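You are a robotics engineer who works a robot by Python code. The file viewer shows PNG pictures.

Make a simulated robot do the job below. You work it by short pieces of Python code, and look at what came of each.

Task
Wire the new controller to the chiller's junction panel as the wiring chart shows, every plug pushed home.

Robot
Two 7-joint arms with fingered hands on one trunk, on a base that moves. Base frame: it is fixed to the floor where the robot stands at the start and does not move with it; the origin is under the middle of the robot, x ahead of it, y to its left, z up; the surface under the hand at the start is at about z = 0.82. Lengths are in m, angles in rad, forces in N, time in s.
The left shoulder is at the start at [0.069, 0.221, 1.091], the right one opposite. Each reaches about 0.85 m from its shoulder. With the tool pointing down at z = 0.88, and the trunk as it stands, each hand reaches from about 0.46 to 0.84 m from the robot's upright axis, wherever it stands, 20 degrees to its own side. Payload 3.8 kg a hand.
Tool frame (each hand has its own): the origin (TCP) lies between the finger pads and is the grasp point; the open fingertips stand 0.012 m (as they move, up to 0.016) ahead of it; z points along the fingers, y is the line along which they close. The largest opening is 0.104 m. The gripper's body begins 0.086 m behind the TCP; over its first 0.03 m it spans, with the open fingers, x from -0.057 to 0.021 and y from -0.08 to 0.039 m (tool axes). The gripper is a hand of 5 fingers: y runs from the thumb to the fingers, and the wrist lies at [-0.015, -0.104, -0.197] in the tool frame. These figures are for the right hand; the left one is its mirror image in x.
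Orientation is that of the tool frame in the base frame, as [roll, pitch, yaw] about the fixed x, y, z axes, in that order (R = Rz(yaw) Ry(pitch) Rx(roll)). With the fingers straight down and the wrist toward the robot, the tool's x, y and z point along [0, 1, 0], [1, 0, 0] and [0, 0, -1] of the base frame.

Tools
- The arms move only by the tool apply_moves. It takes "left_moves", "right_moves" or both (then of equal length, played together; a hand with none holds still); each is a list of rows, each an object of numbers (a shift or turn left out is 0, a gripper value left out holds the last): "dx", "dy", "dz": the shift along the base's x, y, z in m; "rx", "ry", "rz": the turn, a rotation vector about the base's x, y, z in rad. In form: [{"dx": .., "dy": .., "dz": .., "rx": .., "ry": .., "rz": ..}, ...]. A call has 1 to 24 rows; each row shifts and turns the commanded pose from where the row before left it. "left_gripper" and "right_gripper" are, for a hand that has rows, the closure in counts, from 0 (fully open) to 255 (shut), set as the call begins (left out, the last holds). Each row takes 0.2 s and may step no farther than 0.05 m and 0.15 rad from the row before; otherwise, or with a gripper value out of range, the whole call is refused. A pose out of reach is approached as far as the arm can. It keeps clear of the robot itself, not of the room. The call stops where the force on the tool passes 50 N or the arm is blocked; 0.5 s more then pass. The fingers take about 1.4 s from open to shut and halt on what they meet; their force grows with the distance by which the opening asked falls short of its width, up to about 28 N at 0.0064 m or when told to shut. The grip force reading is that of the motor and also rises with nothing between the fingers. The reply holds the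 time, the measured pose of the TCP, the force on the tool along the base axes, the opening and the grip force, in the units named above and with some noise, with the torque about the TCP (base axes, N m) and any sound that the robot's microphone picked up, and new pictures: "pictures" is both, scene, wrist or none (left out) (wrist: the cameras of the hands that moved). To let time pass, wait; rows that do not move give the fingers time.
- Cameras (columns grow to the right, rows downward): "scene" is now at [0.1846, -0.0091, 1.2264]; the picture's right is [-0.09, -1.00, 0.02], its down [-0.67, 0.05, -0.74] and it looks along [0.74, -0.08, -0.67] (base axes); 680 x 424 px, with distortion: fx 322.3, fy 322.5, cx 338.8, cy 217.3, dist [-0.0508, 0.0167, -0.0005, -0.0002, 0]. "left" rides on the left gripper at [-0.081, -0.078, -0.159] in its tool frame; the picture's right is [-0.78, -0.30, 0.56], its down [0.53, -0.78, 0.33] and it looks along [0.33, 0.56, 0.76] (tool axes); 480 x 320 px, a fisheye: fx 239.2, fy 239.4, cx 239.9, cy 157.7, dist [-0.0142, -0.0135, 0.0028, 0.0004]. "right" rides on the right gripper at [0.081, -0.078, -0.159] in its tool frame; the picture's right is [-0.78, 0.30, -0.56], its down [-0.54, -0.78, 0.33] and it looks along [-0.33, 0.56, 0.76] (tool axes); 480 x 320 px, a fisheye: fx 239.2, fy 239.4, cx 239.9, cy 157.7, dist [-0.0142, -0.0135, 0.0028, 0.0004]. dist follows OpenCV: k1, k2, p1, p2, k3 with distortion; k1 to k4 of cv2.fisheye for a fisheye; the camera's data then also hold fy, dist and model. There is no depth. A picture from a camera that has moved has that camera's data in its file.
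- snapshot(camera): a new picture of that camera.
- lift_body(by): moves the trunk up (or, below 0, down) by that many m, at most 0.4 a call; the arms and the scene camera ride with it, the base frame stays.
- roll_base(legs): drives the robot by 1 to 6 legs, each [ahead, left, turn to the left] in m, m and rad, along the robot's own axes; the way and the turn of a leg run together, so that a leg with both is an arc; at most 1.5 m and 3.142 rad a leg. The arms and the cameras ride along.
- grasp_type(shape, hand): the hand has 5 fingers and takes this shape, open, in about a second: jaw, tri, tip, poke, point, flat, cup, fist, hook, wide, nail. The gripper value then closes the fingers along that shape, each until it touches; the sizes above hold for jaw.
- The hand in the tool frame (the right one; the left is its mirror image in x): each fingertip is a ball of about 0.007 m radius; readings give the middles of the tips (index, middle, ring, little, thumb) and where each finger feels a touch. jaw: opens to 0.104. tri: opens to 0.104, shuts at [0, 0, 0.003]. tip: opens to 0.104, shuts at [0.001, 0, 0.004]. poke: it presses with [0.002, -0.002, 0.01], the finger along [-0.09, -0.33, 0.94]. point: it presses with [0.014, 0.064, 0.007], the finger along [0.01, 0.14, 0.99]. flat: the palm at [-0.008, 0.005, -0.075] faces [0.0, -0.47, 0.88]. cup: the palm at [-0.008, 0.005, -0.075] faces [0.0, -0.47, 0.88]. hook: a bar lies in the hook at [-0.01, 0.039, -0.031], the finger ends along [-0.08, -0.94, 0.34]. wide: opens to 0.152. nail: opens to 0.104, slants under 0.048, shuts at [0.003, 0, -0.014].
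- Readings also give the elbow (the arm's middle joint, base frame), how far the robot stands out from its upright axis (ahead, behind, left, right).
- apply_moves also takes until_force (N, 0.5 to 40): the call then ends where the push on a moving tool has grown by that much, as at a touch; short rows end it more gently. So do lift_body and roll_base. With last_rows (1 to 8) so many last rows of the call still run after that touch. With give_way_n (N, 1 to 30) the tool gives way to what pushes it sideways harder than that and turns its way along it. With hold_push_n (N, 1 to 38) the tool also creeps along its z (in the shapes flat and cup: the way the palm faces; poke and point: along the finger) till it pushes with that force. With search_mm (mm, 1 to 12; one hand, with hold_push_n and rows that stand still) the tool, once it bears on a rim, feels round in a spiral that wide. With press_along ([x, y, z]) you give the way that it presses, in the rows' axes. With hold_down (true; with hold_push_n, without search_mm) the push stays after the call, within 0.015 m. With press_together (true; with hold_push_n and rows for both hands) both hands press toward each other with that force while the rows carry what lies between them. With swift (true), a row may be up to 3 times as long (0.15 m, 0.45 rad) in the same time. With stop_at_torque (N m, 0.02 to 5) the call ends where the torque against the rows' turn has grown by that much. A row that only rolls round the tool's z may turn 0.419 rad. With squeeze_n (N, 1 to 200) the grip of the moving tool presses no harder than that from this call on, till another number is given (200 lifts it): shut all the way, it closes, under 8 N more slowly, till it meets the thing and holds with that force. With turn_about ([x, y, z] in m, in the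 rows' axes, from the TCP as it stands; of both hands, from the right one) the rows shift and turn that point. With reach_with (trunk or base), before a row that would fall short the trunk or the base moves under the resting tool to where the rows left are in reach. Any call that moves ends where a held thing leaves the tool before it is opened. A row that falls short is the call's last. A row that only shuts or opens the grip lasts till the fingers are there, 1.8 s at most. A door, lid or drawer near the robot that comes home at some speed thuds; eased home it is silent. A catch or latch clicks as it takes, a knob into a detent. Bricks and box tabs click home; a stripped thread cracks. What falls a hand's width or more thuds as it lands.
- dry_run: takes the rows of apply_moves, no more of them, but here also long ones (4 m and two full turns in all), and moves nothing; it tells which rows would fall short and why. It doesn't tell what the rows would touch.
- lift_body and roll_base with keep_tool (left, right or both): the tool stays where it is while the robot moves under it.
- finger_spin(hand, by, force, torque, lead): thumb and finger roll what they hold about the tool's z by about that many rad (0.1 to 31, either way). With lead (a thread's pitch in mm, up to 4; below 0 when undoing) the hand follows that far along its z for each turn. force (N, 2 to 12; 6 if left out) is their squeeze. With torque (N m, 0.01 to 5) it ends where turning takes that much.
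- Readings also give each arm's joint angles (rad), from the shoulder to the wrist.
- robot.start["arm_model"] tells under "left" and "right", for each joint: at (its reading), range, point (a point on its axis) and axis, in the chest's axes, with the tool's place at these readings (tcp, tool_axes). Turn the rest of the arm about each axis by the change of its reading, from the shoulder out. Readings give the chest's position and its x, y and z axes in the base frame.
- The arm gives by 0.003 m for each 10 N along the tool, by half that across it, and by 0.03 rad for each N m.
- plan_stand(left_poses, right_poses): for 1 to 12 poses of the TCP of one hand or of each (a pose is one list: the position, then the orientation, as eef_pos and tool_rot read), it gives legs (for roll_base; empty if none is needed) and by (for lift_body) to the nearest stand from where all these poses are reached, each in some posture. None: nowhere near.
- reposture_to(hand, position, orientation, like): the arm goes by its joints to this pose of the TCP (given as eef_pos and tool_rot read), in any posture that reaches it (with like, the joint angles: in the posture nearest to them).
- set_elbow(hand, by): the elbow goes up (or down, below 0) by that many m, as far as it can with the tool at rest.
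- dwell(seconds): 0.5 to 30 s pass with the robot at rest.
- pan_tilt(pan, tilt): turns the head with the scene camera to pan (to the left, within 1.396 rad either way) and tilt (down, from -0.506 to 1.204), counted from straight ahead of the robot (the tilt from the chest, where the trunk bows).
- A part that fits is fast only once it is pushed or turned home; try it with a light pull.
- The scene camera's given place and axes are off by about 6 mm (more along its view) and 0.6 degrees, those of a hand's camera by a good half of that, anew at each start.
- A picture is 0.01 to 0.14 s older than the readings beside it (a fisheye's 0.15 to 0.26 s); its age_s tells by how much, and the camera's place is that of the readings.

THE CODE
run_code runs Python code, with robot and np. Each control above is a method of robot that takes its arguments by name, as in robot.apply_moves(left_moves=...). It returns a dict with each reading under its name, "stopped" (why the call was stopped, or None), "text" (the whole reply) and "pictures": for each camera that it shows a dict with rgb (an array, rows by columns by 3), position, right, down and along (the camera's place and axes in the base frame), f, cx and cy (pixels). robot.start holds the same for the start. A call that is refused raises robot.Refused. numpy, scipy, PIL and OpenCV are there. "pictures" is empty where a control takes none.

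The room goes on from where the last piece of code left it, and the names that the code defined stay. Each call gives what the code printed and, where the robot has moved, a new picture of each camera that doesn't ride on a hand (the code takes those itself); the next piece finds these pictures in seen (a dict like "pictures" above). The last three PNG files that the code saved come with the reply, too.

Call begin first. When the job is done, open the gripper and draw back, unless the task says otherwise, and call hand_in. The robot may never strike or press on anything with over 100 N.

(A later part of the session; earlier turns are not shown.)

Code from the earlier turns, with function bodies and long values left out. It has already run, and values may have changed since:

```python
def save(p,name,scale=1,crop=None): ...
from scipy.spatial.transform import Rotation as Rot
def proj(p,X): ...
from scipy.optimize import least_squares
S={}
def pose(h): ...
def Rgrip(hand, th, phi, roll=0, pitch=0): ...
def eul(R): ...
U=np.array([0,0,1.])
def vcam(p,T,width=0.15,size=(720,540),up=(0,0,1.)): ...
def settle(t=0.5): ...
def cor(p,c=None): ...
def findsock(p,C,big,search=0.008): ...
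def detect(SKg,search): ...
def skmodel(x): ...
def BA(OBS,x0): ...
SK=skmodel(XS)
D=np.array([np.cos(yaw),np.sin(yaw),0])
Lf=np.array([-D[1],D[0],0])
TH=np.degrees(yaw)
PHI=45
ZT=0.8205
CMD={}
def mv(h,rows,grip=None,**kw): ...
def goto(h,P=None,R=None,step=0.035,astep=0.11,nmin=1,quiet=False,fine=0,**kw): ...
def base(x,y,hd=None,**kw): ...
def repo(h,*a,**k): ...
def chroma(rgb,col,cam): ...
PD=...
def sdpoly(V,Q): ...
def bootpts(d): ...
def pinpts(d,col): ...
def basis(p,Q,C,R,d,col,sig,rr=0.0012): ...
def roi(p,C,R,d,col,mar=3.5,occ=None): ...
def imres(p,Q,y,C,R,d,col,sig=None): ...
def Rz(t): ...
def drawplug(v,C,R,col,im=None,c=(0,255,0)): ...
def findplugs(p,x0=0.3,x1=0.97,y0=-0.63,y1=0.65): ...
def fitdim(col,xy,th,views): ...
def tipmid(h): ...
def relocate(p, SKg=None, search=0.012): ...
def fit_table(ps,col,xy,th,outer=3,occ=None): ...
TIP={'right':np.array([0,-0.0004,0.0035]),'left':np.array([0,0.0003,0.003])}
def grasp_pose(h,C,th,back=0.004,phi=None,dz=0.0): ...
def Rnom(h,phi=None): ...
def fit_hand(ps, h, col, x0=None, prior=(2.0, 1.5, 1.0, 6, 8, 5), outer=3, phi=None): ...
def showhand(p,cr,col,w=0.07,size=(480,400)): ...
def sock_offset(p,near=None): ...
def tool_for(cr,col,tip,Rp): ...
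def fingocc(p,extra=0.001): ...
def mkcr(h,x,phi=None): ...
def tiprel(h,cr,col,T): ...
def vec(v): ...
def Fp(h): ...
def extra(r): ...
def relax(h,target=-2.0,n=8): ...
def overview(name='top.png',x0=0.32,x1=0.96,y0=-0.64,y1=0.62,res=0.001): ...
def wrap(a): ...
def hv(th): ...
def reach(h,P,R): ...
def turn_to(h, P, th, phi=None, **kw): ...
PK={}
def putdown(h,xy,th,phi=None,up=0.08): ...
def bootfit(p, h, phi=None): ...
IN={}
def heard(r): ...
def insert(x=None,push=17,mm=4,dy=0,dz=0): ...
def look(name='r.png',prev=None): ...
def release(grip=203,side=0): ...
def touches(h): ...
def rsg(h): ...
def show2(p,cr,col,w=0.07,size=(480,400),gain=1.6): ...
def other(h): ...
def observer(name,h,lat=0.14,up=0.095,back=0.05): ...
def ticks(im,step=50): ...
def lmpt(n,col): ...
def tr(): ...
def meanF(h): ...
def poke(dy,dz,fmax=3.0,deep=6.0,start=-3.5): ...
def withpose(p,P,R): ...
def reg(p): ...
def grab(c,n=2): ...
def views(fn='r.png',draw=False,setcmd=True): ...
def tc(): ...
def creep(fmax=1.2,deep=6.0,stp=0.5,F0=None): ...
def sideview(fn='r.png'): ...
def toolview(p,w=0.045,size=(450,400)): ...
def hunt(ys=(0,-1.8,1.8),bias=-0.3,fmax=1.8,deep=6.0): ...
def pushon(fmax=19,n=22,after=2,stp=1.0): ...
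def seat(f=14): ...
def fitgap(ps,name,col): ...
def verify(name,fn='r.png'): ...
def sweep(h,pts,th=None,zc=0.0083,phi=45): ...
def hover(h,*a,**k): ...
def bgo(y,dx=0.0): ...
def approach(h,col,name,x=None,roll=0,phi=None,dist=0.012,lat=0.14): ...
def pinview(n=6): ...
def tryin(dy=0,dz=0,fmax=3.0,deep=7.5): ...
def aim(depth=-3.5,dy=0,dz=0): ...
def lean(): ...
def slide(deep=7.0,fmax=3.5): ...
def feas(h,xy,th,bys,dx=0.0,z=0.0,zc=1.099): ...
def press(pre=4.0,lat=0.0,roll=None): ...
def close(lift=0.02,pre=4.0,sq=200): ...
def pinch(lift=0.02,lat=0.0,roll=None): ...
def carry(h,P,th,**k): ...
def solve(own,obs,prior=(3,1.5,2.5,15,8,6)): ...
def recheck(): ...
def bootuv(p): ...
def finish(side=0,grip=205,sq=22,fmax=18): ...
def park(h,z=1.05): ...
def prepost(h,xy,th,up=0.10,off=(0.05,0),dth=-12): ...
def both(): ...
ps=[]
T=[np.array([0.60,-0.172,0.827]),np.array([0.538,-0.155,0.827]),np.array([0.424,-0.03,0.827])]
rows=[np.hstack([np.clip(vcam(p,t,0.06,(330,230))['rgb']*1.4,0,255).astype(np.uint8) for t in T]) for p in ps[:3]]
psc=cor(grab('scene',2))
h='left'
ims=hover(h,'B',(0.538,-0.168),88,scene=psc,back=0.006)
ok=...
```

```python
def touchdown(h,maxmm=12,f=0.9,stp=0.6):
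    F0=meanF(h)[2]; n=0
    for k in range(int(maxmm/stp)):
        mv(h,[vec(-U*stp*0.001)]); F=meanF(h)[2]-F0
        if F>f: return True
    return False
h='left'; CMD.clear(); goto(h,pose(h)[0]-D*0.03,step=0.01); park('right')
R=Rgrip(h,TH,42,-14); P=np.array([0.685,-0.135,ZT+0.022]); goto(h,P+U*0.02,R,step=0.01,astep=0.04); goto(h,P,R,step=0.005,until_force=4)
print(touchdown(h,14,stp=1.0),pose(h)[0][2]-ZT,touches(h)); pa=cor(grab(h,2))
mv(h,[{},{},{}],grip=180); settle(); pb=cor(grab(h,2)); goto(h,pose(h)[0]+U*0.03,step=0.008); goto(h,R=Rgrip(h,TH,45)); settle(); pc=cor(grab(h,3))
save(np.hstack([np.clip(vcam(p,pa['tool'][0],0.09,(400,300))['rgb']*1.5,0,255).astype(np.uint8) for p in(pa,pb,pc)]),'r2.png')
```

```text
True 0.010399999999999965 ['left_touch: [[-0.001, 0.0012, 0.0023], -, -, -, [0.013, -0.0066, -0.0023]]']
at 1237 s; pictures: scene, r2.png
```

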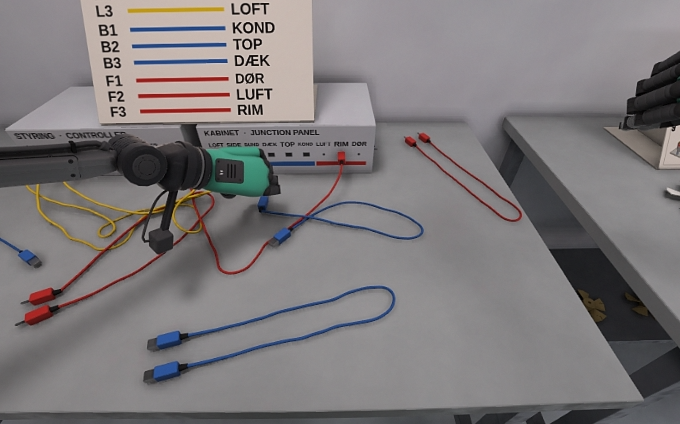

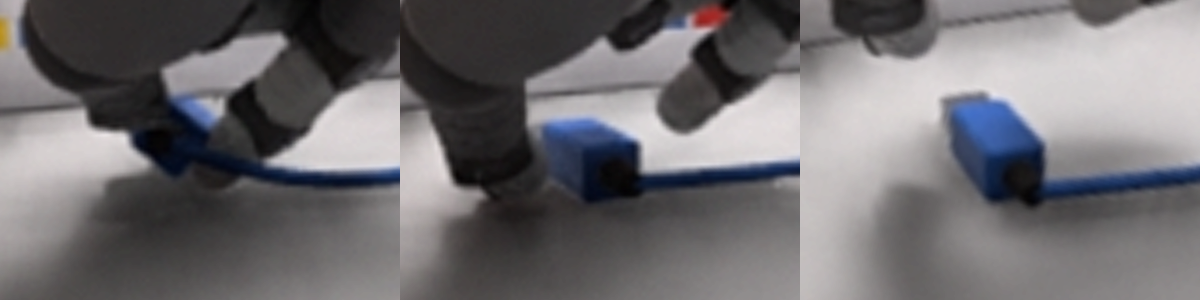

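```python
goto(h,pose(h)[0]+[-0.02,0.10,0.1]); psc=cor(grab('scene',3)); o=[o for o in findplugs(psc,0.64,0.76,-0.2,-0.08) if o[0]=='B']; print(o)
ims=hover(h,'B',o[0][1:3],-10,scene=psc,back=0.005); p=cor(grab(h,4)); ims.append(np.clip(vcam(p,PK['C']+hv(PK['th'])*0.008,0.05,(480,360))['rgb']*1.5,0,255).astype(np.uint8)); save(np.hstack(ims),'r.png',0.85)
```

```text
[('B', np.float64(0.6968405466970388), np.float64(-0.1361002277904328), 439)]
scene [ 0.6931 -0.1364] -7.6 0.154 wrist [ 0.6945 -0.1365] -7.9 0.091
left [ 0.6859 -0.1351  0.8563] q [ 1.92  0.97 -2.    1.72  2.02 -0.32 -1.52] F [-0.2, 0.8, 0.6] gap 0.0274 gf 0.0 elbow [0.331, 0.1906, 1.1081]
at 1243 s; pictures: scene, r.png
```

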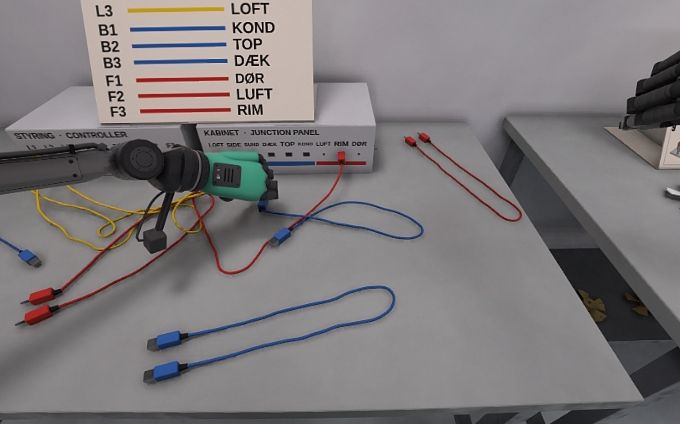

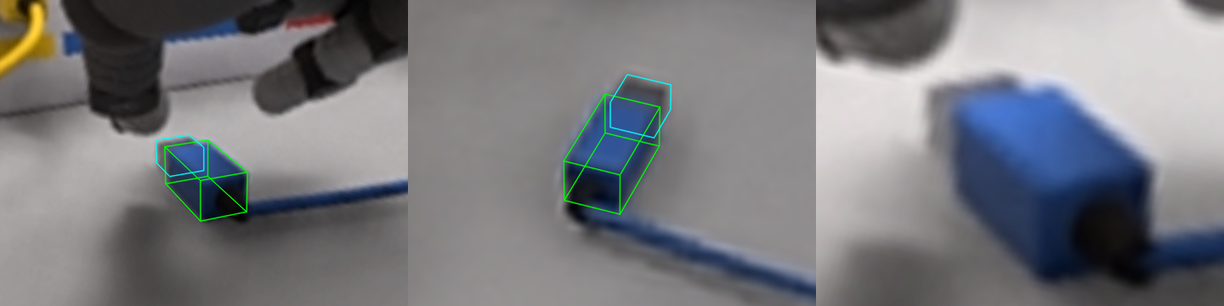

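```python
import re
def tch(h):
    l=touches(h)
    if not l: return None
    v=[np.array(eval(s_)) for s_ in re.findall(r'\[[-0-9., e]+\]',l[0].split(':',1)[1])]
    return v
def shear(h):
    v=tch(h)
    if v is None or len(v)<2: return None
    d=Rnom(h).T@(v[-1]-v[0])*1000; return d.round(1)   # thumb minus index: forward, left, up
def pinch(lift=0.02,lat=0.0,roll=None,sq=16):
    h=PK['h']; th=PK['th']+180*PK['rev']; P,R=grasp_pose(h,PK['C'],th,PK['back'],PK['phi']); PK['roll']=(4 if h=='left' else 6) if roll is None else roll
    R=Rgrip(h,th,PK['phi'],PK['roll']*rsg(h)); lf=np.cross(U,hv(th)); P=P+lf*(0.0005*rsg(h)+lat); PK['P']=P
    CMD[h]=PK['toolw']
    goto(h,P+U*0.015,R,step=0.01,quiet=True); r=goto(h,P+U*0.0055,R,step=0.004,until_force=5,quiet=True)
    ok=touchdown(h,9); z1=(CMD[h][0][2]-P[2])*1e3; mv(h,[vec(U*0.0009),{}]); pa=cor(grab(h,2))
    if z1>4.3 or r['stopped']:
        print('high touch',z1); save(np.clip(vcam(pa,pa['tool'][0],0.1,(600,400))['rgb']*1.4,0,255).astype(np.uint8),'r2.png'); return False
    mv(h,[{}],grip=255,squeeze_n=sq); settle(); s1=shear(h); F=Fp(h); pb=cor(grab(h,2))
    P1,R1=pose(h); along=(PK['C']-P1-R1@TIP[h])@hv(th)*1000-4
    goto(h,CMD[h][0]+U*lift,step=0.006,quiet=True); settle(2); s2=shear(h); pc=cor(grab(h,2))
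    print('touch %.1f along %.1f'%(z1,along),'F',F,'shear',s1,s2,'gap',S[h+'_finger_gap'],S[h+'_finger_force'])
    PK.update(along=along,pa=pa,pb=pb,pc=pc)
    save(np.hstack([np.clip(vcam(p,p['tool'][0],0.07,(330,260))['rgb']*1.5,0,255).astype(np.uint8) for p in(pa,pb,pc)]),'r2.png')
    return s2 is not None and abs(s2[0])<4.5 and abs(s2[2])<5 and abs(s2[1])>11
ok=pinch(); print(ok)
if ok: approach(h,'B','DAEK',[PK['along']-1.0,0.5,0.5,4,0,0],roll=0,dist=0.010)
```

```text
touch 1.9 along 2.1 F [ 0.7 -0.7  0.2] shear [ 0.1 15.   0.5] [ 0.2 14.6  0.9] gap 0.0123 6.8
True
left [ 0.7527 -0.1489  0.8747] q [ 1.81  0.82 -1.82  1.44  2.12 -0.38 -1.54] F [0.2, -0.1, -0.6] gap 0.0112 gf 7.2 elbow [0.3644, 0.1536, 1.0885]
own [1.  0.9 0.2] ['LUFT'] 0.01 obs [-0.4  1.4 -0.4] 4 0.08 tip [-7.3 -0.4  0.3]
at 1268 s; pictures: scene, r2.png, r.png
```

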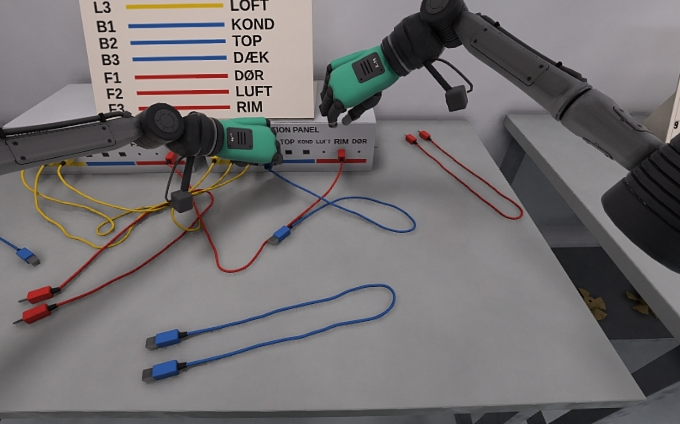

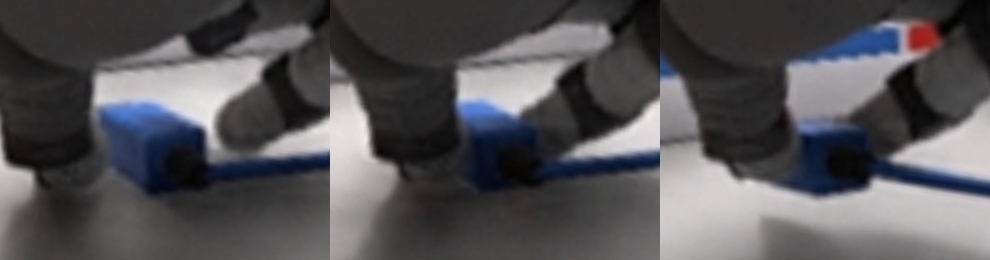

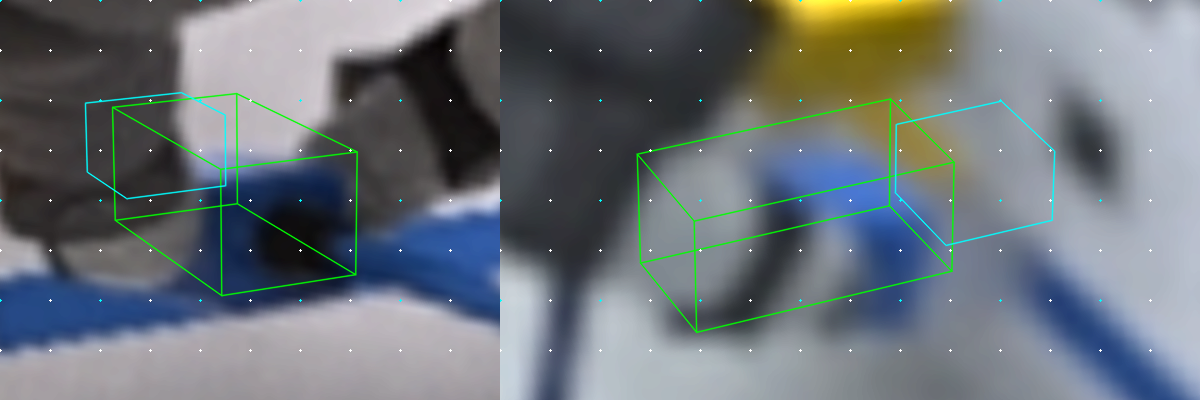

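```python
def laydown(h,xy,th,roll=None,phi=None):
    phi=PK.get('phi',PHI) if phi is None else phi; roll=PK.get('roll',4) if roll is None else roll
    P,_=grasp_pose(h,np.r_[xy,0],th,0.004,phi); R=Rgrip(h,th,phi,roll*rsg(h)); CMD.pop(h,None)
    turn_to(h,P+U*0.045,th,phi,step=0.015); goto(h,P+U*0.007,R,step=0.005,quiet=True)
    ok=touchdown(h,10,f=1.2,stp=1.0); mv(h,[vec(U*0.0005),{},{}],grip=185); settle(); goto(h,CMD[h][0]+U*0.025,step=0.007,quiet=True); settle()
    PK['C']=np.r_[xy,ZT+0.006]+hv(th)*0.002; PK['th']=th
def rehover(h,col,back=0.003,phi=48,grip=190):
    xy,th=PK['C'][:2],PK['th']; p=cor(grab(h,3)); o=[o for o in findplugs(p,xy[0]-0.04,xy[0]+0.04,xy[1]-0.04,xy[1]+0.04) if o[0]==col]
    C,t1,e=fit_table([p],col,xy,th,occ=fingocc(p)); CMD.pop(h,None)
    P,R=grasp_pose(h,C,t1,back,phi); goto(h,P+U*0.025,R,grip=grip); settle(); p=cor(grab(h,3)); C,t1,e=fit_table([p],col,C[:2],t1,occ=fingocc(p)); print(C,t1,e)
    PK.update(h=h,col=col,C=C,th=t1,rev=False,phi=phi,back=back,toolw=p['tool'])
    v=vcam(p,C+U*0.008,0.1,(480,360)); save(drawplug(v,C,Rz(np.radians(t1)),col,np.clip(v['rgb']*1.3,0,255).astype(np.uint8)),'r.png',0.8)
goto(h,CMD[h][0]-D*0.03,step=0.01); laydown(h,(0.69,-0.14),10); rehover(h,'B')
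```

```text
[ 0.6931 -0.1395  0.8267] 7.130398458987662 0.07477279721519399
at 1282 s; pictures: scene, r.png
```

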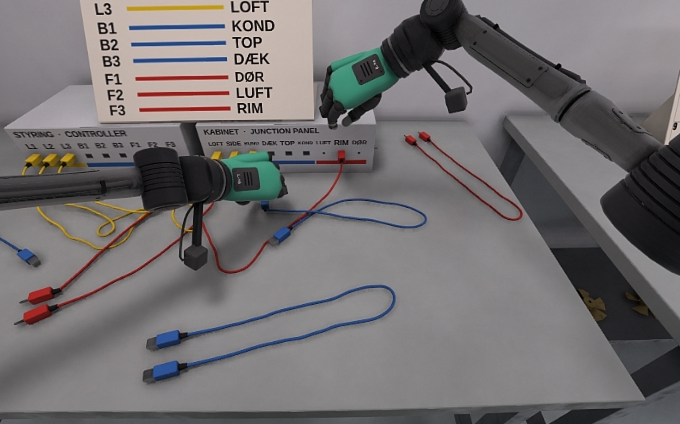

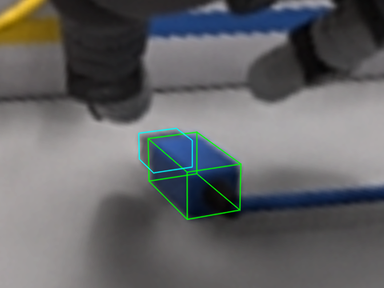

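```python
def shear(h):
    v=tch(h)
    if v is None or len(v)<2: return None
    return (Rnom(h,PK.get('phi')).T@(v[-1]-v[0])*1000).round(1)
PK['back']=0.002; ok=pinch(sq=200); print(ok)
if ok: approach(h,'B','DAEK',[PK['along']-0.5,0.5,0.5,4,0,0],roll=0,dist=0.010,phi=48)
```

```text
touch 1.3 along -1.4 F [0.3 0.9 0.1] shear [-0.6 15.3  1.5] [-0.4 14.4  1. ] gap 0.0069 27.9
True
left [ 0.754  -0.147   0.8737] q [ 1.33  0.82 -1.17  1.48  1.59 -0.58 -1.39] F [1.0, -1.0, -0.2] gap 0.0069 gf 28.1 elbow [0.3495, 0.1569, 1.0068]
own [0.3 0.2 0.3] ['LUFT'] 0.01 obs [-0.6  0.5 -0.4] 4 0.06 tip [-10.2   0.1   0.6]
at 1306 s; pictures: scene, r2.png, r.png
```

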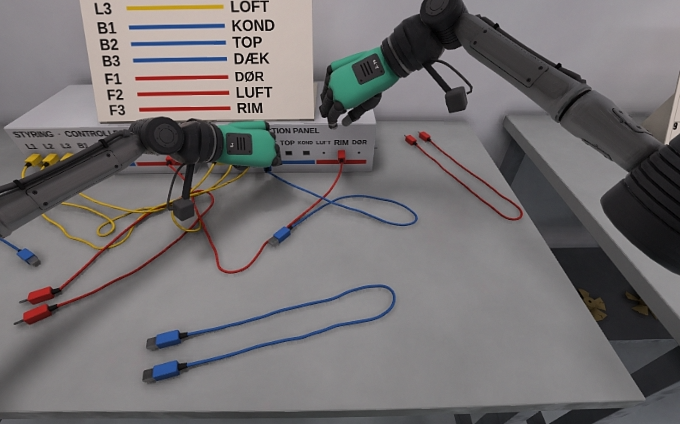

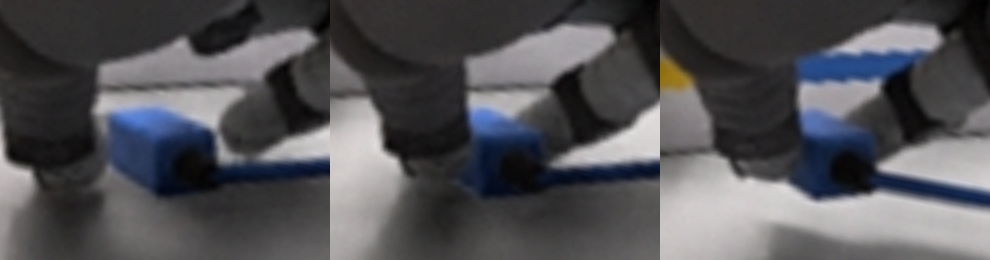

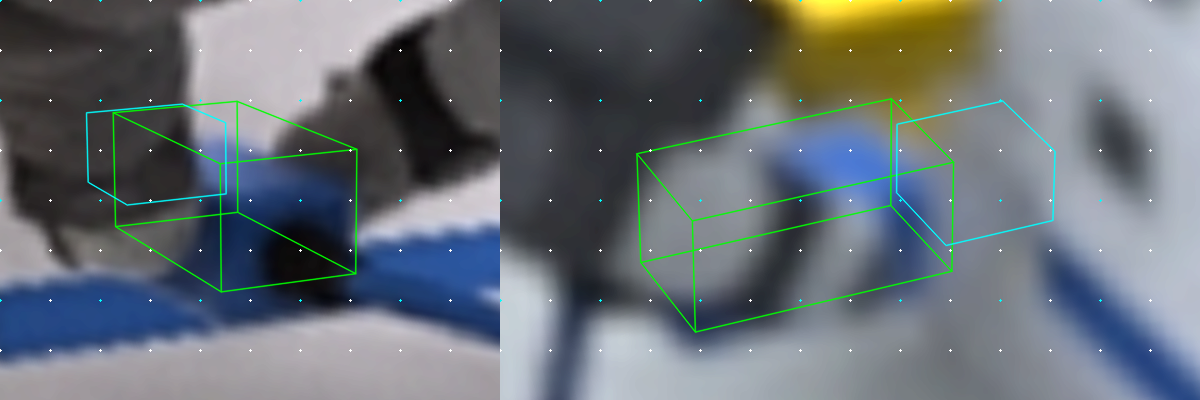

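```python
PD['B'].update(H=0.013)
solve(dict(boot=(340,283,10),base=(300,262),brt=(355,187,7),blt=(228,198,7),bld=(228,322,8),frt=(225,132,8)),dict(frt=(925,190,10),frd=(925,285,12),flt=(865,122,12)))
mv(h,[{},{}],grip=255,squeeze_n=20); IN['dip']=0.5; recheck(); print(shear(h),S[h+'_finger_force'])
```

```text
x [-3.4  1.6 -2.5  5.7 -1.4  3.1 -0.3  0.  -0.1] max res 0.7 tip [-11.8   2.5  -1.9]
own [-0.   0.1 -0.3] ['LUFT'] 0.0 obs [-0.7  0.4 -0.4] 3 0.05 tip [-5.6 -0.2  0.2]
pin z -4.6 contrast 1 lean 46.5
[-0.1 14.   0.2] 20.3
at 1309 s; pictures: scene, r.png
```

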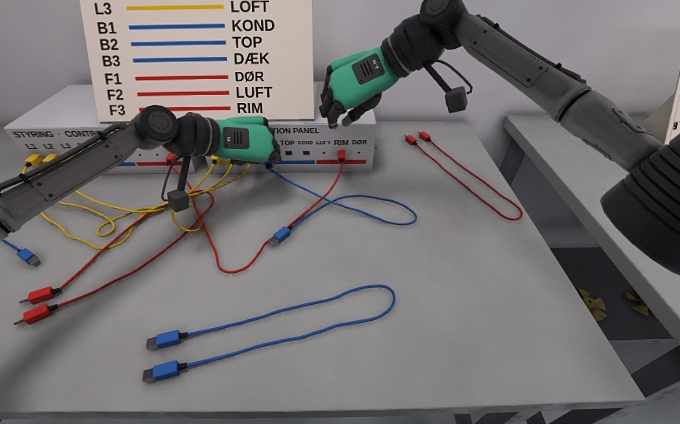

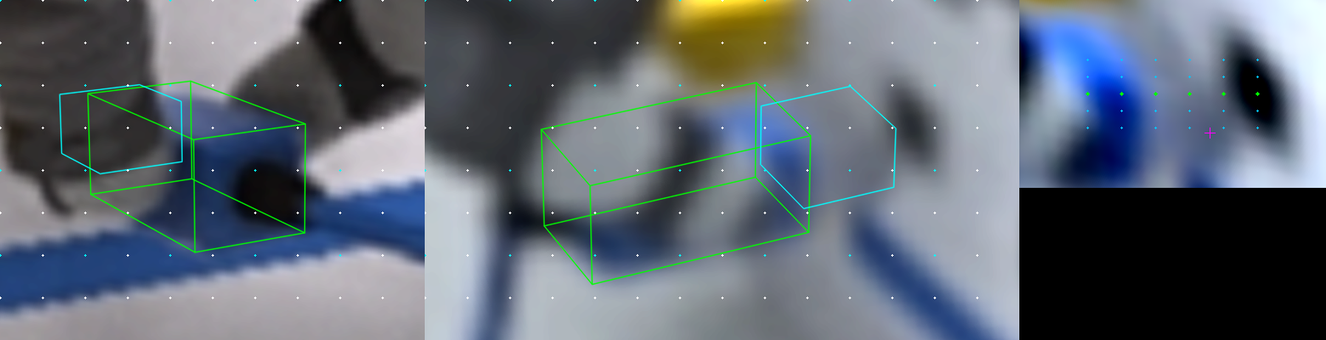

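```python
solve(dict(base=(308,224),brt=(353,151,7),blt=(224,165,7),bld=(226,294,8),frt=(218,118,7)),dict(frt=(950,176,10),frd=(950,282,12),flt=(882,118,12)))
IN['dip']=0; aim(-4,0,0); ok=slide(6.5,3.0); both()
```

```text
x [-3.5  1.9 -3.5  6.5  1.8  4.2 -0.   0.   0. ] max res 2.0 tip [-5.8  0.2 -2.3]
slide -2.0:0.6 -0.0:1.2 1.2:2.0 2.5:3.2 F [-3.2  0.5 -0. ] 19.7
own [-0.1 -0.1 -0.3] ['LUFT'] 0.0 obs [-1.   0.1 -0.7] 3 0.04 tip [2.5 0.  0. ]
at 1315 s; pictures: scene, r.png
```

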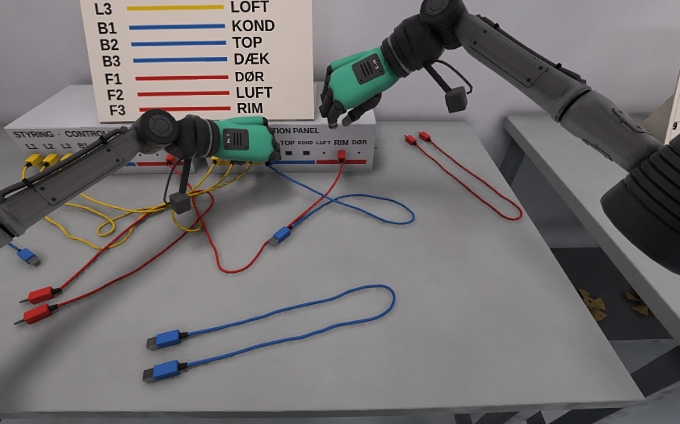

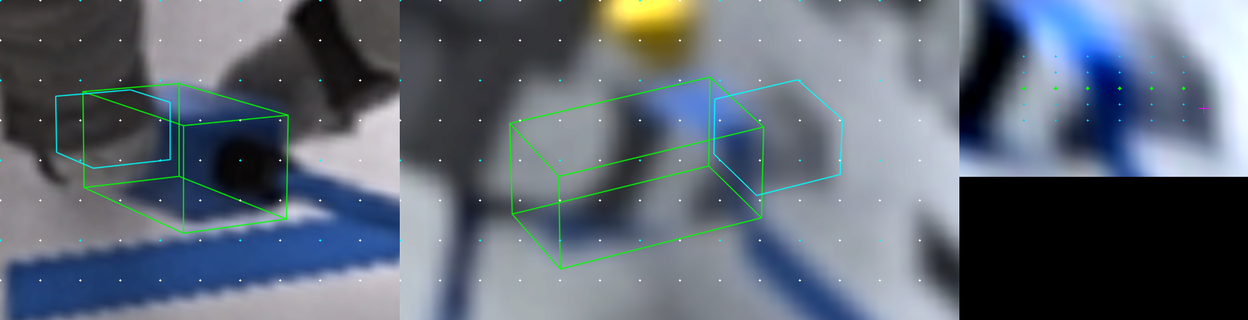

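```python
def wiggle(seq,f=3.0,deep=7.0):
    h=IN['h']; cur=np.zeros(3); log=[]
    for w in seq:
        w=np.array(w,float); d=w-cur; cur=w; P,R=CMD[h]; tip=P+R@(IN['cr'][0]+IN['cr'][1][:,0]*0.02)
        dR=Rot.from_rotvec(D*np.radians(d[2])).as_matrix(); goto(h,tip+dR@(P-tip)+(Lf*d[0]+U*d[1])*0.001,dR@R,step=0.001,astep=0.04,quiet=True)
        F=meanF(h)
        for k in range(5):
            if F[0]<-f or tc()[0]>deep: break
            mv(h,[vec(D*0.0008)]); F=meanF(h)
        log.append('%s d%.1f F%s'%(w.tolist(),tc()[0],F.round(1)))
        if tc()[0]>deep: break
    print('\n'.join(log)); return tc()[0]>deep
ok=wiggle([(0,-1.2,0),(0,-1.2,4),(0,-1.2,-4),(1.2,-1.2,0),(-1.2,-1.2,0),(0,0,0)]); both()
```

```text
[0.0, -1.2, 0.0] d2.5 F[-3.5 -0.   0.2]
[0.0, -1.2, 4.0] d3.3 F[-3.1 -0.1 -0.1]
[0.0, -1.2, -4.0] d3.3 F[-3.6 -0.1  0. ]
[1.2, -1.2, 0.0] d6.5 F[-4.4  0.2  0.8]
[-1.2, -1.2, 0.0] d6.5 F[-3.9  0.9  0.4]
[0.0, 0.0, 0.0] d6.5 F[-3.1  0.3  0.1]
own [ 0.2  0.1 -0. ] ['LUFT'] 0.0 obs [-1.  -0.3 -0.2] 3 0.04 tip [ 6.5 -0.   0. ]
at 1328 s; pictures: scene, r.png
```

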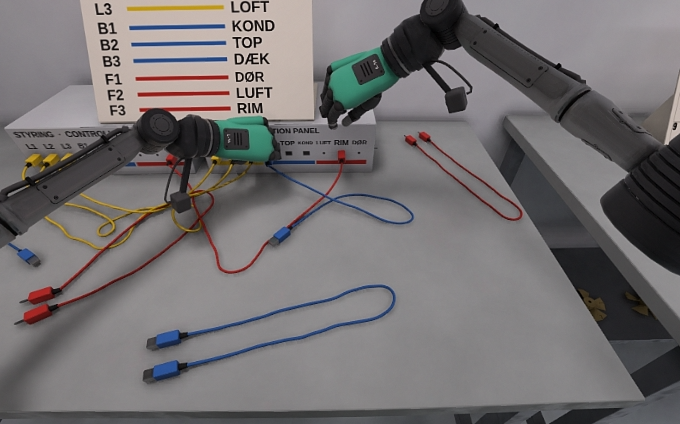

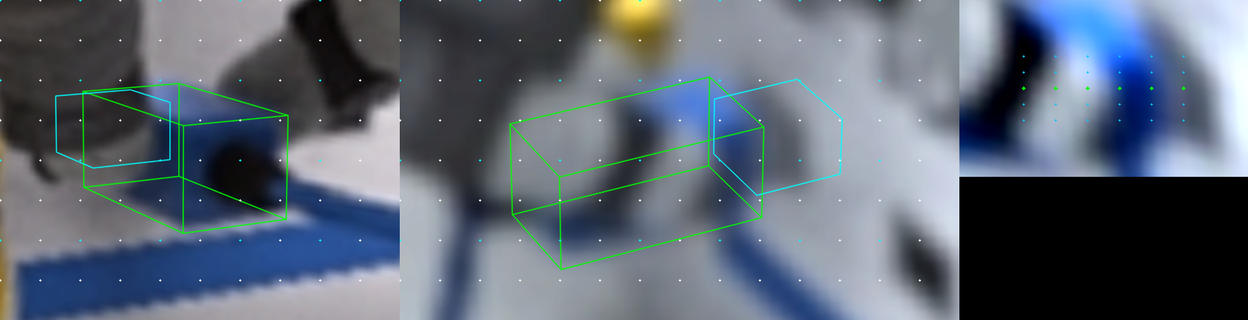

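```python
sn=finish(side=-1,sq=24,fmax=20); print(sn)
```

```text
push 8:5 9:5 10:7 11:9 12:10 13:12 14:11 15:14 16:11['heard: snap'] 17:11 18:11 cmd [17.5  0.4  0.3] meas [12.5  0.6  0. ] [-10.8  -0.2   0.7] 0.0068 24.2
released [0.8 0.  0.4] [-0.6 -0.2  0.6]
gap fit DAEK [ 0.  -0.8  1.2 -1.5]
True
at 1347 s; pictures: scene, r.png
```

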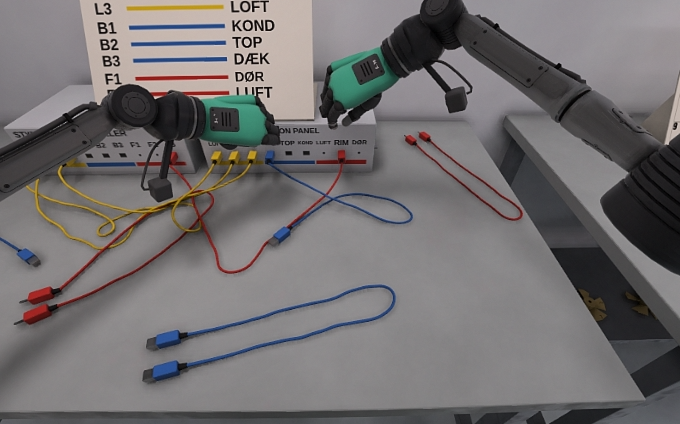

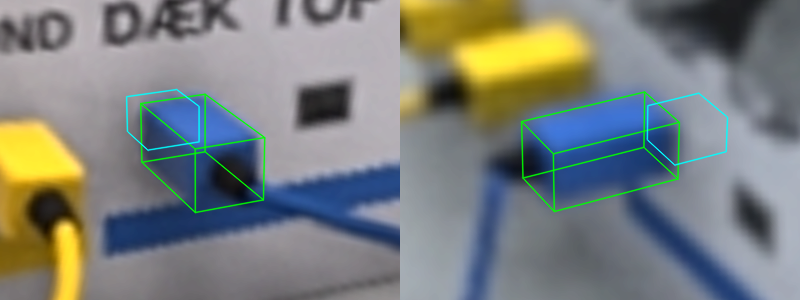

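```python
park('left'); park('right'); bgo(0.42); psc=overview(x0=0.40,x1=0.92,y0=-0.1,y1=0.6)
for xy,th in(((0.583,0.240),-120),((0.534,0.292),-140)):
    C,t1,e=fit_table([psc],'B',xy,th); print(C,t1,e); feas('right',xy,round(t1),(0.42,))
```

```text
base [0.0736, 0.4188, -0.075] None
[0.5796 0.2381 0.827 ] -123.08606956378172 0.04635215025531395
right (0.583, 0.24) -123 base y 0.42 dx 0.0 2 [ 1.95  0.17 -2.13  1.53  1.2  -1.93  1.59] [0.43 0.16 1.13]
[0.5306 0.2894 0.827 ] -139.7656395168981 0.03583460627168109
right (0.534, 0.292) -140 base y 0.42 dx 0.0 1 [ 2.   -0.04 -2.22  1.37  1.62 -1.98  1.83] [0.43 0.22 1.14]
at 1356 s; pictures: scene, top.png
```

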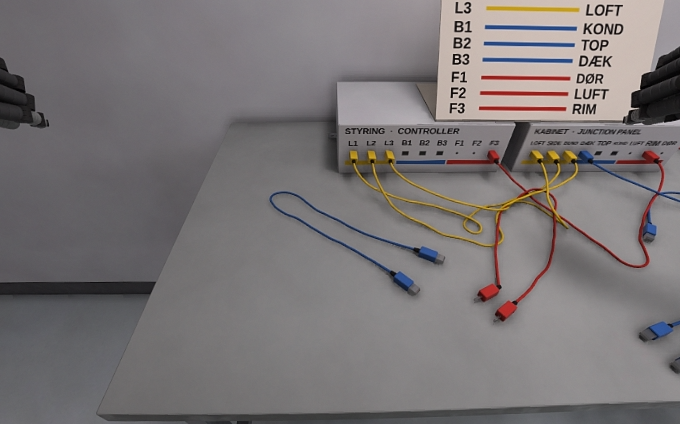

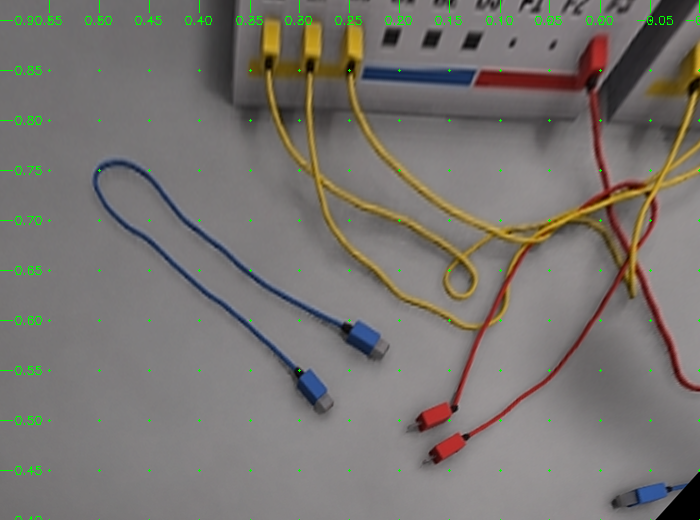

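```python
h='right'
if prepost(h,(0.5796,0.2381),-123,off=(0.03,0)):
    ims=hover(h,'B',(0.5796,0.2381),-123,scene=psc,back=0.003,phi=46); save(np.hstack(ims),'r.png',0.7)
    if PK['dis']<0.007 and abs(PK['dth'])<6: ok=pinch(sq=24); print(ok)
```

```text
right [0.616  0.2447 0.9313] q [ 2.11  0.24 -1.99  1.58  1.17 -1.9   1.23] F [0.5, -0.2, -0.1] gap 0.007 gf 0.0 elbow [0.4021, 0.1274, 1.1761]
every row is in reach
scene [0.5796 0.2381] -123.1 0.046 wrist [0.5768 0.2401] -121.0 0.043
right [0.5819 0.2416 0.8557] q [ 2.01  0.16 -2.1   1.51  1.28 -1.92  1.48] F [0.8, -0.8, -0.4] gap 0.0243 gf 0.0 elbow [0.4193, 0.1515, 1.1444]
touch 1.3 along -1.2 F [-0.1 -0.5  0.3] shear [ -0.6 -15.1   0.8] [ -0.7 -14.8   1.6] gap 0.0107 11.3
True
at 1382 s; pictures: scene, r.png, r2.png
```

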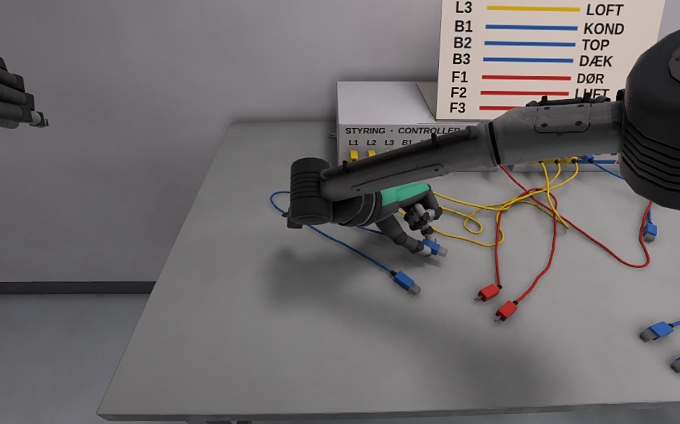

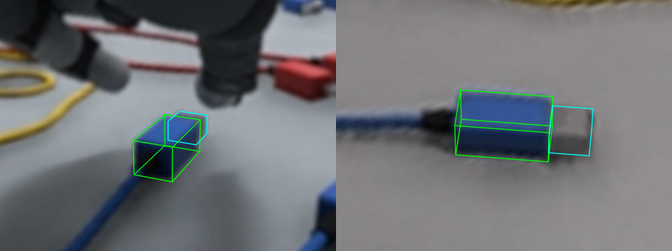

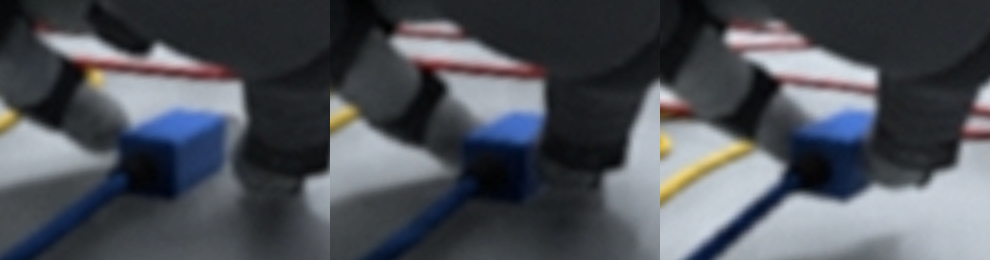

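```python
CMD.clear()
ok=carry(h,[0.62,0.25,0.92],-105) and carry(h,[0.68,0.24,0.95],-50) and carry(h,[0.70,0.23,0.95],-10)
base(0.06+0.049*0.33,0.33,keep_tool='right'); print(shear(h))
approach(h,'B','B1',[PK['along']-0.5,-1.8,-1.0,-6,0,0],roll=0,dist=0.010,phi=46)
```

```text
goto right stopped: None err [0.0007 0.     0.0042] 0.003 F [-0.1, 0.3, 0.7]
carry [0.6207 0.25   0.9242] [-0.1  0.3  0.7] 0.0114 None
carry [0.6797 0.2413 0.9522] [-0.4  0.2 -0.1] 0.0113 None
carry [0.7002 0.231  0.9526] [ 0.3 -0.2 -0.4] 0.0107 None
base [0.0784, 0.3312, -0.074] None
[  0.5 -15.    1.8]
right [0.7729 0.2338 0.8766] q [ 1.8   0.64 -1.84  1.44  1.92 -0.28 -1.29] F [0.2, -0.2, -0.4] gap 0.0106 gf 10.4 elbow [0.3729, -0.0646, 1.0898]
own [-0.1 -0.3 -0.7] ['B3'] 0.01 obs [0. 0. 0.] 0 0 tip [-10.   -0.9  -0.2]
at 1403 s; pictures: scene, r.png
```

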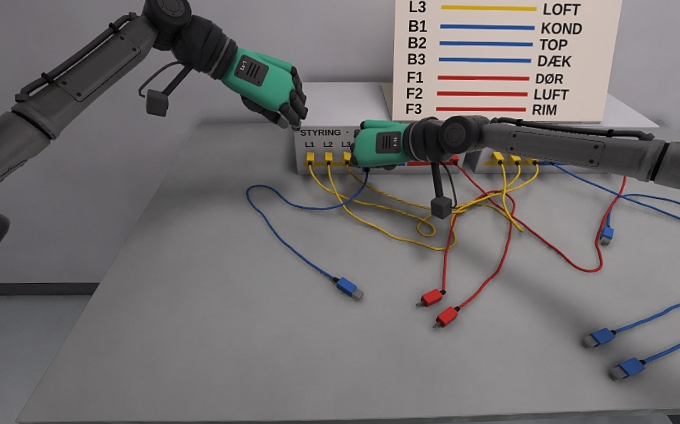

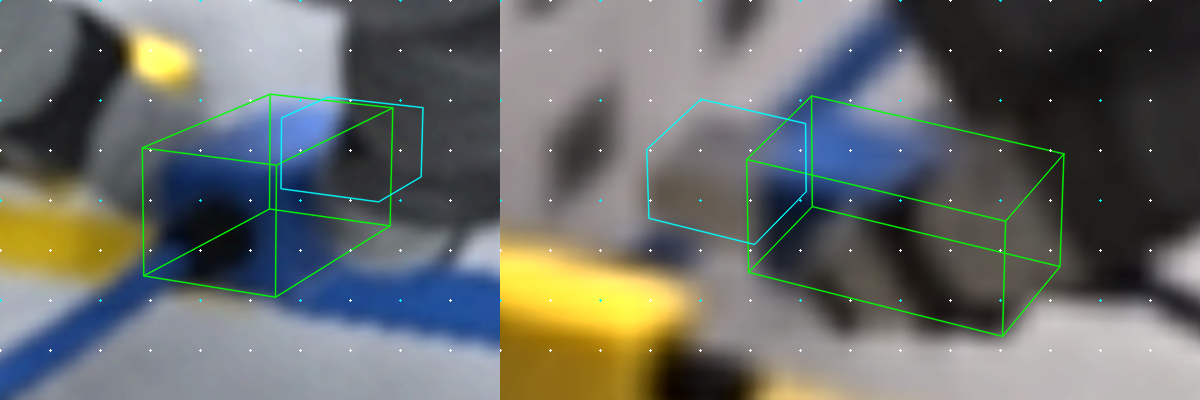

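```python
def solve(own,obs,sock=None,prior=(3,1.5,2.5,8,8,6)):
    h,col=IN['h'],IN['col']; P,R=IN['toolw']; x0=IN['x'].copy(); xp=np.array([x0[0],-1.8 if h=='right' else 1.0,0,x0[3],0,0])
    if sock is not None:
        sh=proj(IN['v'][1],IN['T'])[0]+[500,0]-sock; print('socket shift px',sh.round(0)); obs={k:(v[0]+sh[0],v[1]+sh[1])+tuple(v[2:]) for k,v in obs.items()}
    def f(z):
        c,r=mkcr(h,z[:6],IN['phi']); out=[]
        for k,(lms,du,sg) in enumerate(((own,0,5.),(obs,500,6.))):
            for n,uv in lms.items():
                X=P+R@(c+r@lmpt(n,col))+(z[6:9]*0.001 if k==1 else 0)
                out.append((proj(IN['v'][k],X)[0]-[uv[0]-du,uv[1]])/(uv[2] if len(uv)>2 else sg))
        e=z[:6]-xp; e[1]-=np.radians(z[5])*(z[0]+4); e[2]+=np.radians(z[4])*(z[0]+4)
        return np.r_[np.concatenate(out),e/np.array(prior),z[6:9]/[1.3,0.6,0.6]]
    s=least_squares(f,np.r_[x0,0,0,0],loss='soft_l1'); IN['x']=s.x[:6]; IN['cr']=mkcr(h,s.x[:6],IN['phi'])
    CMD[h]=(CMD[h][0]+s.x[6:9]*0.0007,CMD[h][1])
    print('x',s.x.round(1),'max res',np.abs(s.fun[:-9]).max().round(1),'tip',tc().round(1))
solve(dict(base=(222,235),blt=(163,163,7),brt=(290,175,7),brd=(290,300,9),flt=(280,102,8)),dict(flt=(762,172,7),fld=(762,270,9),frt=(822,112,9),hlt=(650,170,8),hld=(653,222,8)),sock=(585,143))
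IN['dip']=0; aim(-4,0,0); ok=slide(6.5,3.0); both()
```

```text
socket shift px [-0. -4.]
x [-1.5 -3.1 -1.7 -6.6 -0.4  1.5 -0.6  0.1 -0.2] max res 1.4 tip [-10.1  -1.4  -0.9]
slide -2.0:-0.2 0.0:-0.3 1.3:-0.2 2.5:-0.0 3.8:2.5 5.0:5.2 F [-5.2 -0.7  0.6] 24.6
own [ 0.1 -0.1  0.5] ['B2', 'B3'] 0.02 obs [0. 0. 0.] 0 0 tip [5. 0. 0.]
at 1411 s; pictures: scene, r.png
```

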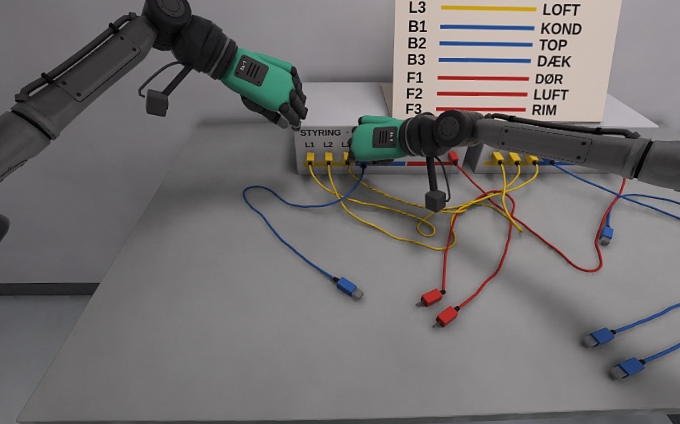

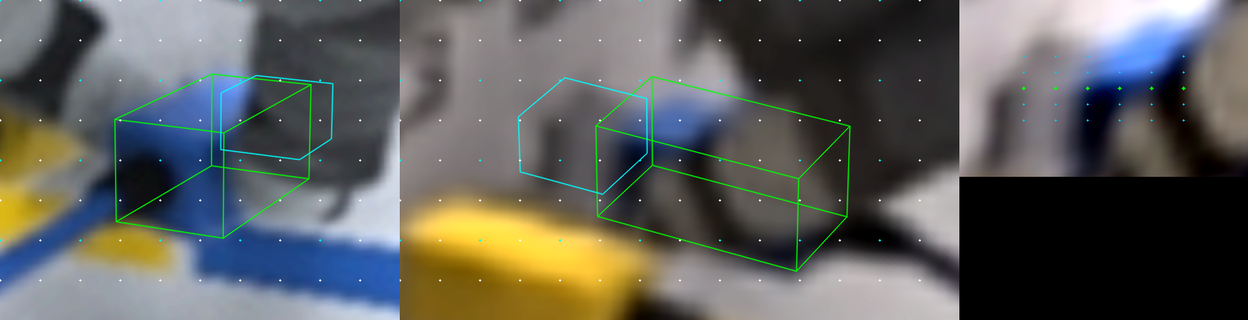

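```python
mv(h,[vec(-D*0.001)]); ok=wiggle([(1.2,0.5,0),(2.2,0.8,0),(1.2,1.8,0),(1.2,0.5,4),(1.2,0.5,-4),(0,0,0)],deep=7.5); both()
```

```text
[1.2, 0.5, 0.0] d4.0 F[-4.1 -1.4 -0.8]
[2.2, 0.8, 0.0] d4.8 F[-4.5 -2.3 -0.5]
[1.2, 1.8, 0.0] d4.8 F[-4.5 -2.9 -1.3]
[1.2, 0.5, 4.0] d5.6 F[-4.2 -1.9 -0.9]
[1.2, 0.5, -4.0] d6.4 F[-3.3 -1.1 -1. ]
[0.0, 0.0, 0.0] d6.4 F[-3.4 -1.1  0.1]
own [0.  0.4 0. ] ['B3'] 0.0 obs [0. 0. 0.] 0 0 tip [6.4 0.  0. ]
at 1423 s; pictures: scene, r.png
```

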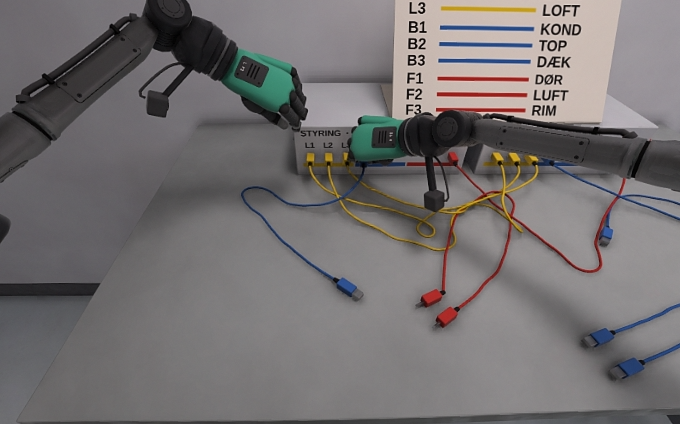

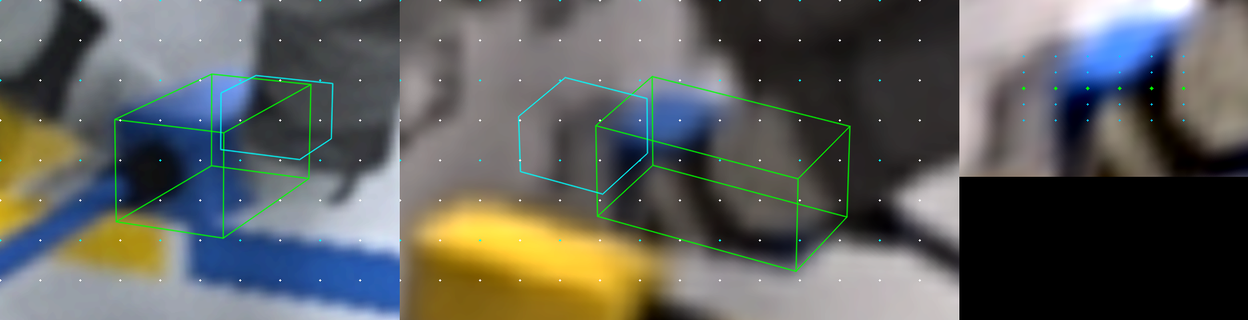

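```python
sn=finish(side=-1,sq=24,fmax=19); print(sn)
```

```text
push 7:2 8:4 9:4 10:6 11:6 12:9 13:10 14:11 15:12 16:14 17:15 18:17 19:17 20:16 21:15['heard: snap'] 22:18 23:18 cmd [23.4 -2.1 -0.1] meas [15.3 -0.1  0.1] [-17.8  -1.3  -0.5] 0.0102 24.2
released [-0.3  0.1 -0.4] [-0.3  0.2 -0.3]
gap fit B1 [ 0.1 -4.1  1.3  0.4]
True
at 1445 s; pictures: scene, r.png
```

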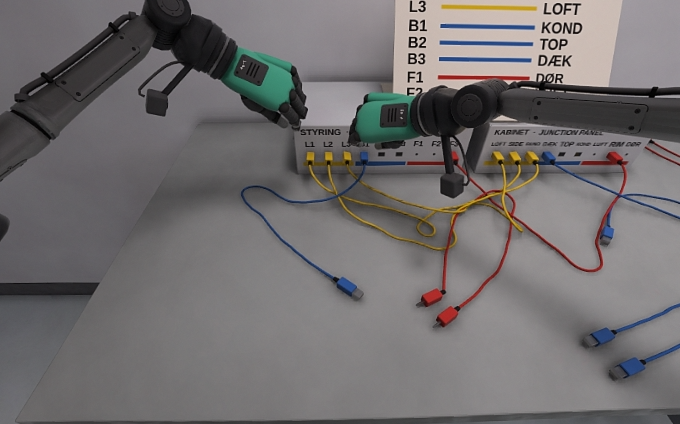

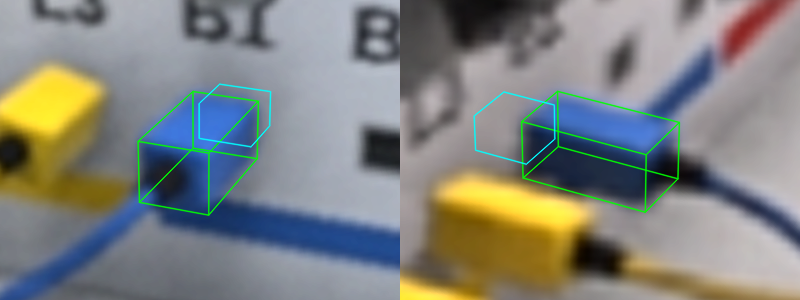

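```python
park('left'); park('right'); bgo(-0.18,dx=-0.08); psc=cor(grab('scene',2)); h='left'
C,t1,e=fit_table([psc],'B',(0.425,-0.041),100); print(C,t1,e); feas(h,C[:2].round(3),round(t1),(-0.18,),dx=-0.08)
if prepost(h,C[:2],t1,off=(0.05,0)):
    ims=hover(h,'B',C[:2],t1,scene=psc,back=0.003,phi=46); save(np.hstack(ims),'r.png',0.7)
    if PK['dis']<0.007 and abs(PK['dth'])<6: ok=pinch(sq=24); print(ok)
```

```text
base [-0.0246, -0.1803, -0.08] None
[ 0.4246 -0.0408  0.827 ] 103.54418476347166 0.039314908674783246
left [ 0.425 -0.041] 104 base y -0.18 dx -0.08 2 [ 2.03  0.27 -2.16  1.95  1.14 -1.93  1.71] [0.34 0.08 1.15]
left [ 0.476  -0.0483  0.9299] q [ 2.23  0.47 -2.04  2.03  1.12 -1.85  1.28] F [0.5, 0.3, 0.4] gap 0.0069 gf 0.1 elbow [0.3197, 0.1227, 1.1947]
every row is in reach
scene [ 0.4246 -0.0408] 103.5 0.039 wrist [ 0.4248 -0.0384] 103.0 0.085
left [ 0.4258 -0.0458  0.857 ] q [ 2.2   0.29 -2.22  2.01  1.31 -1.84  1.65] F [0.0, 0.8, -0.1] gap 0.0241 gf 0.0 elbow [0.3356, 0.0738, 1.1918]
touch 2.5 along -0.9 F [-0.5 -0.   0.5] shear [ 0.6 15.   0.2] [-0.3 15.3  2.1] gap 0.0074 24.2
True
at 1476 s; pictures: scene, r.png, r2.png
```

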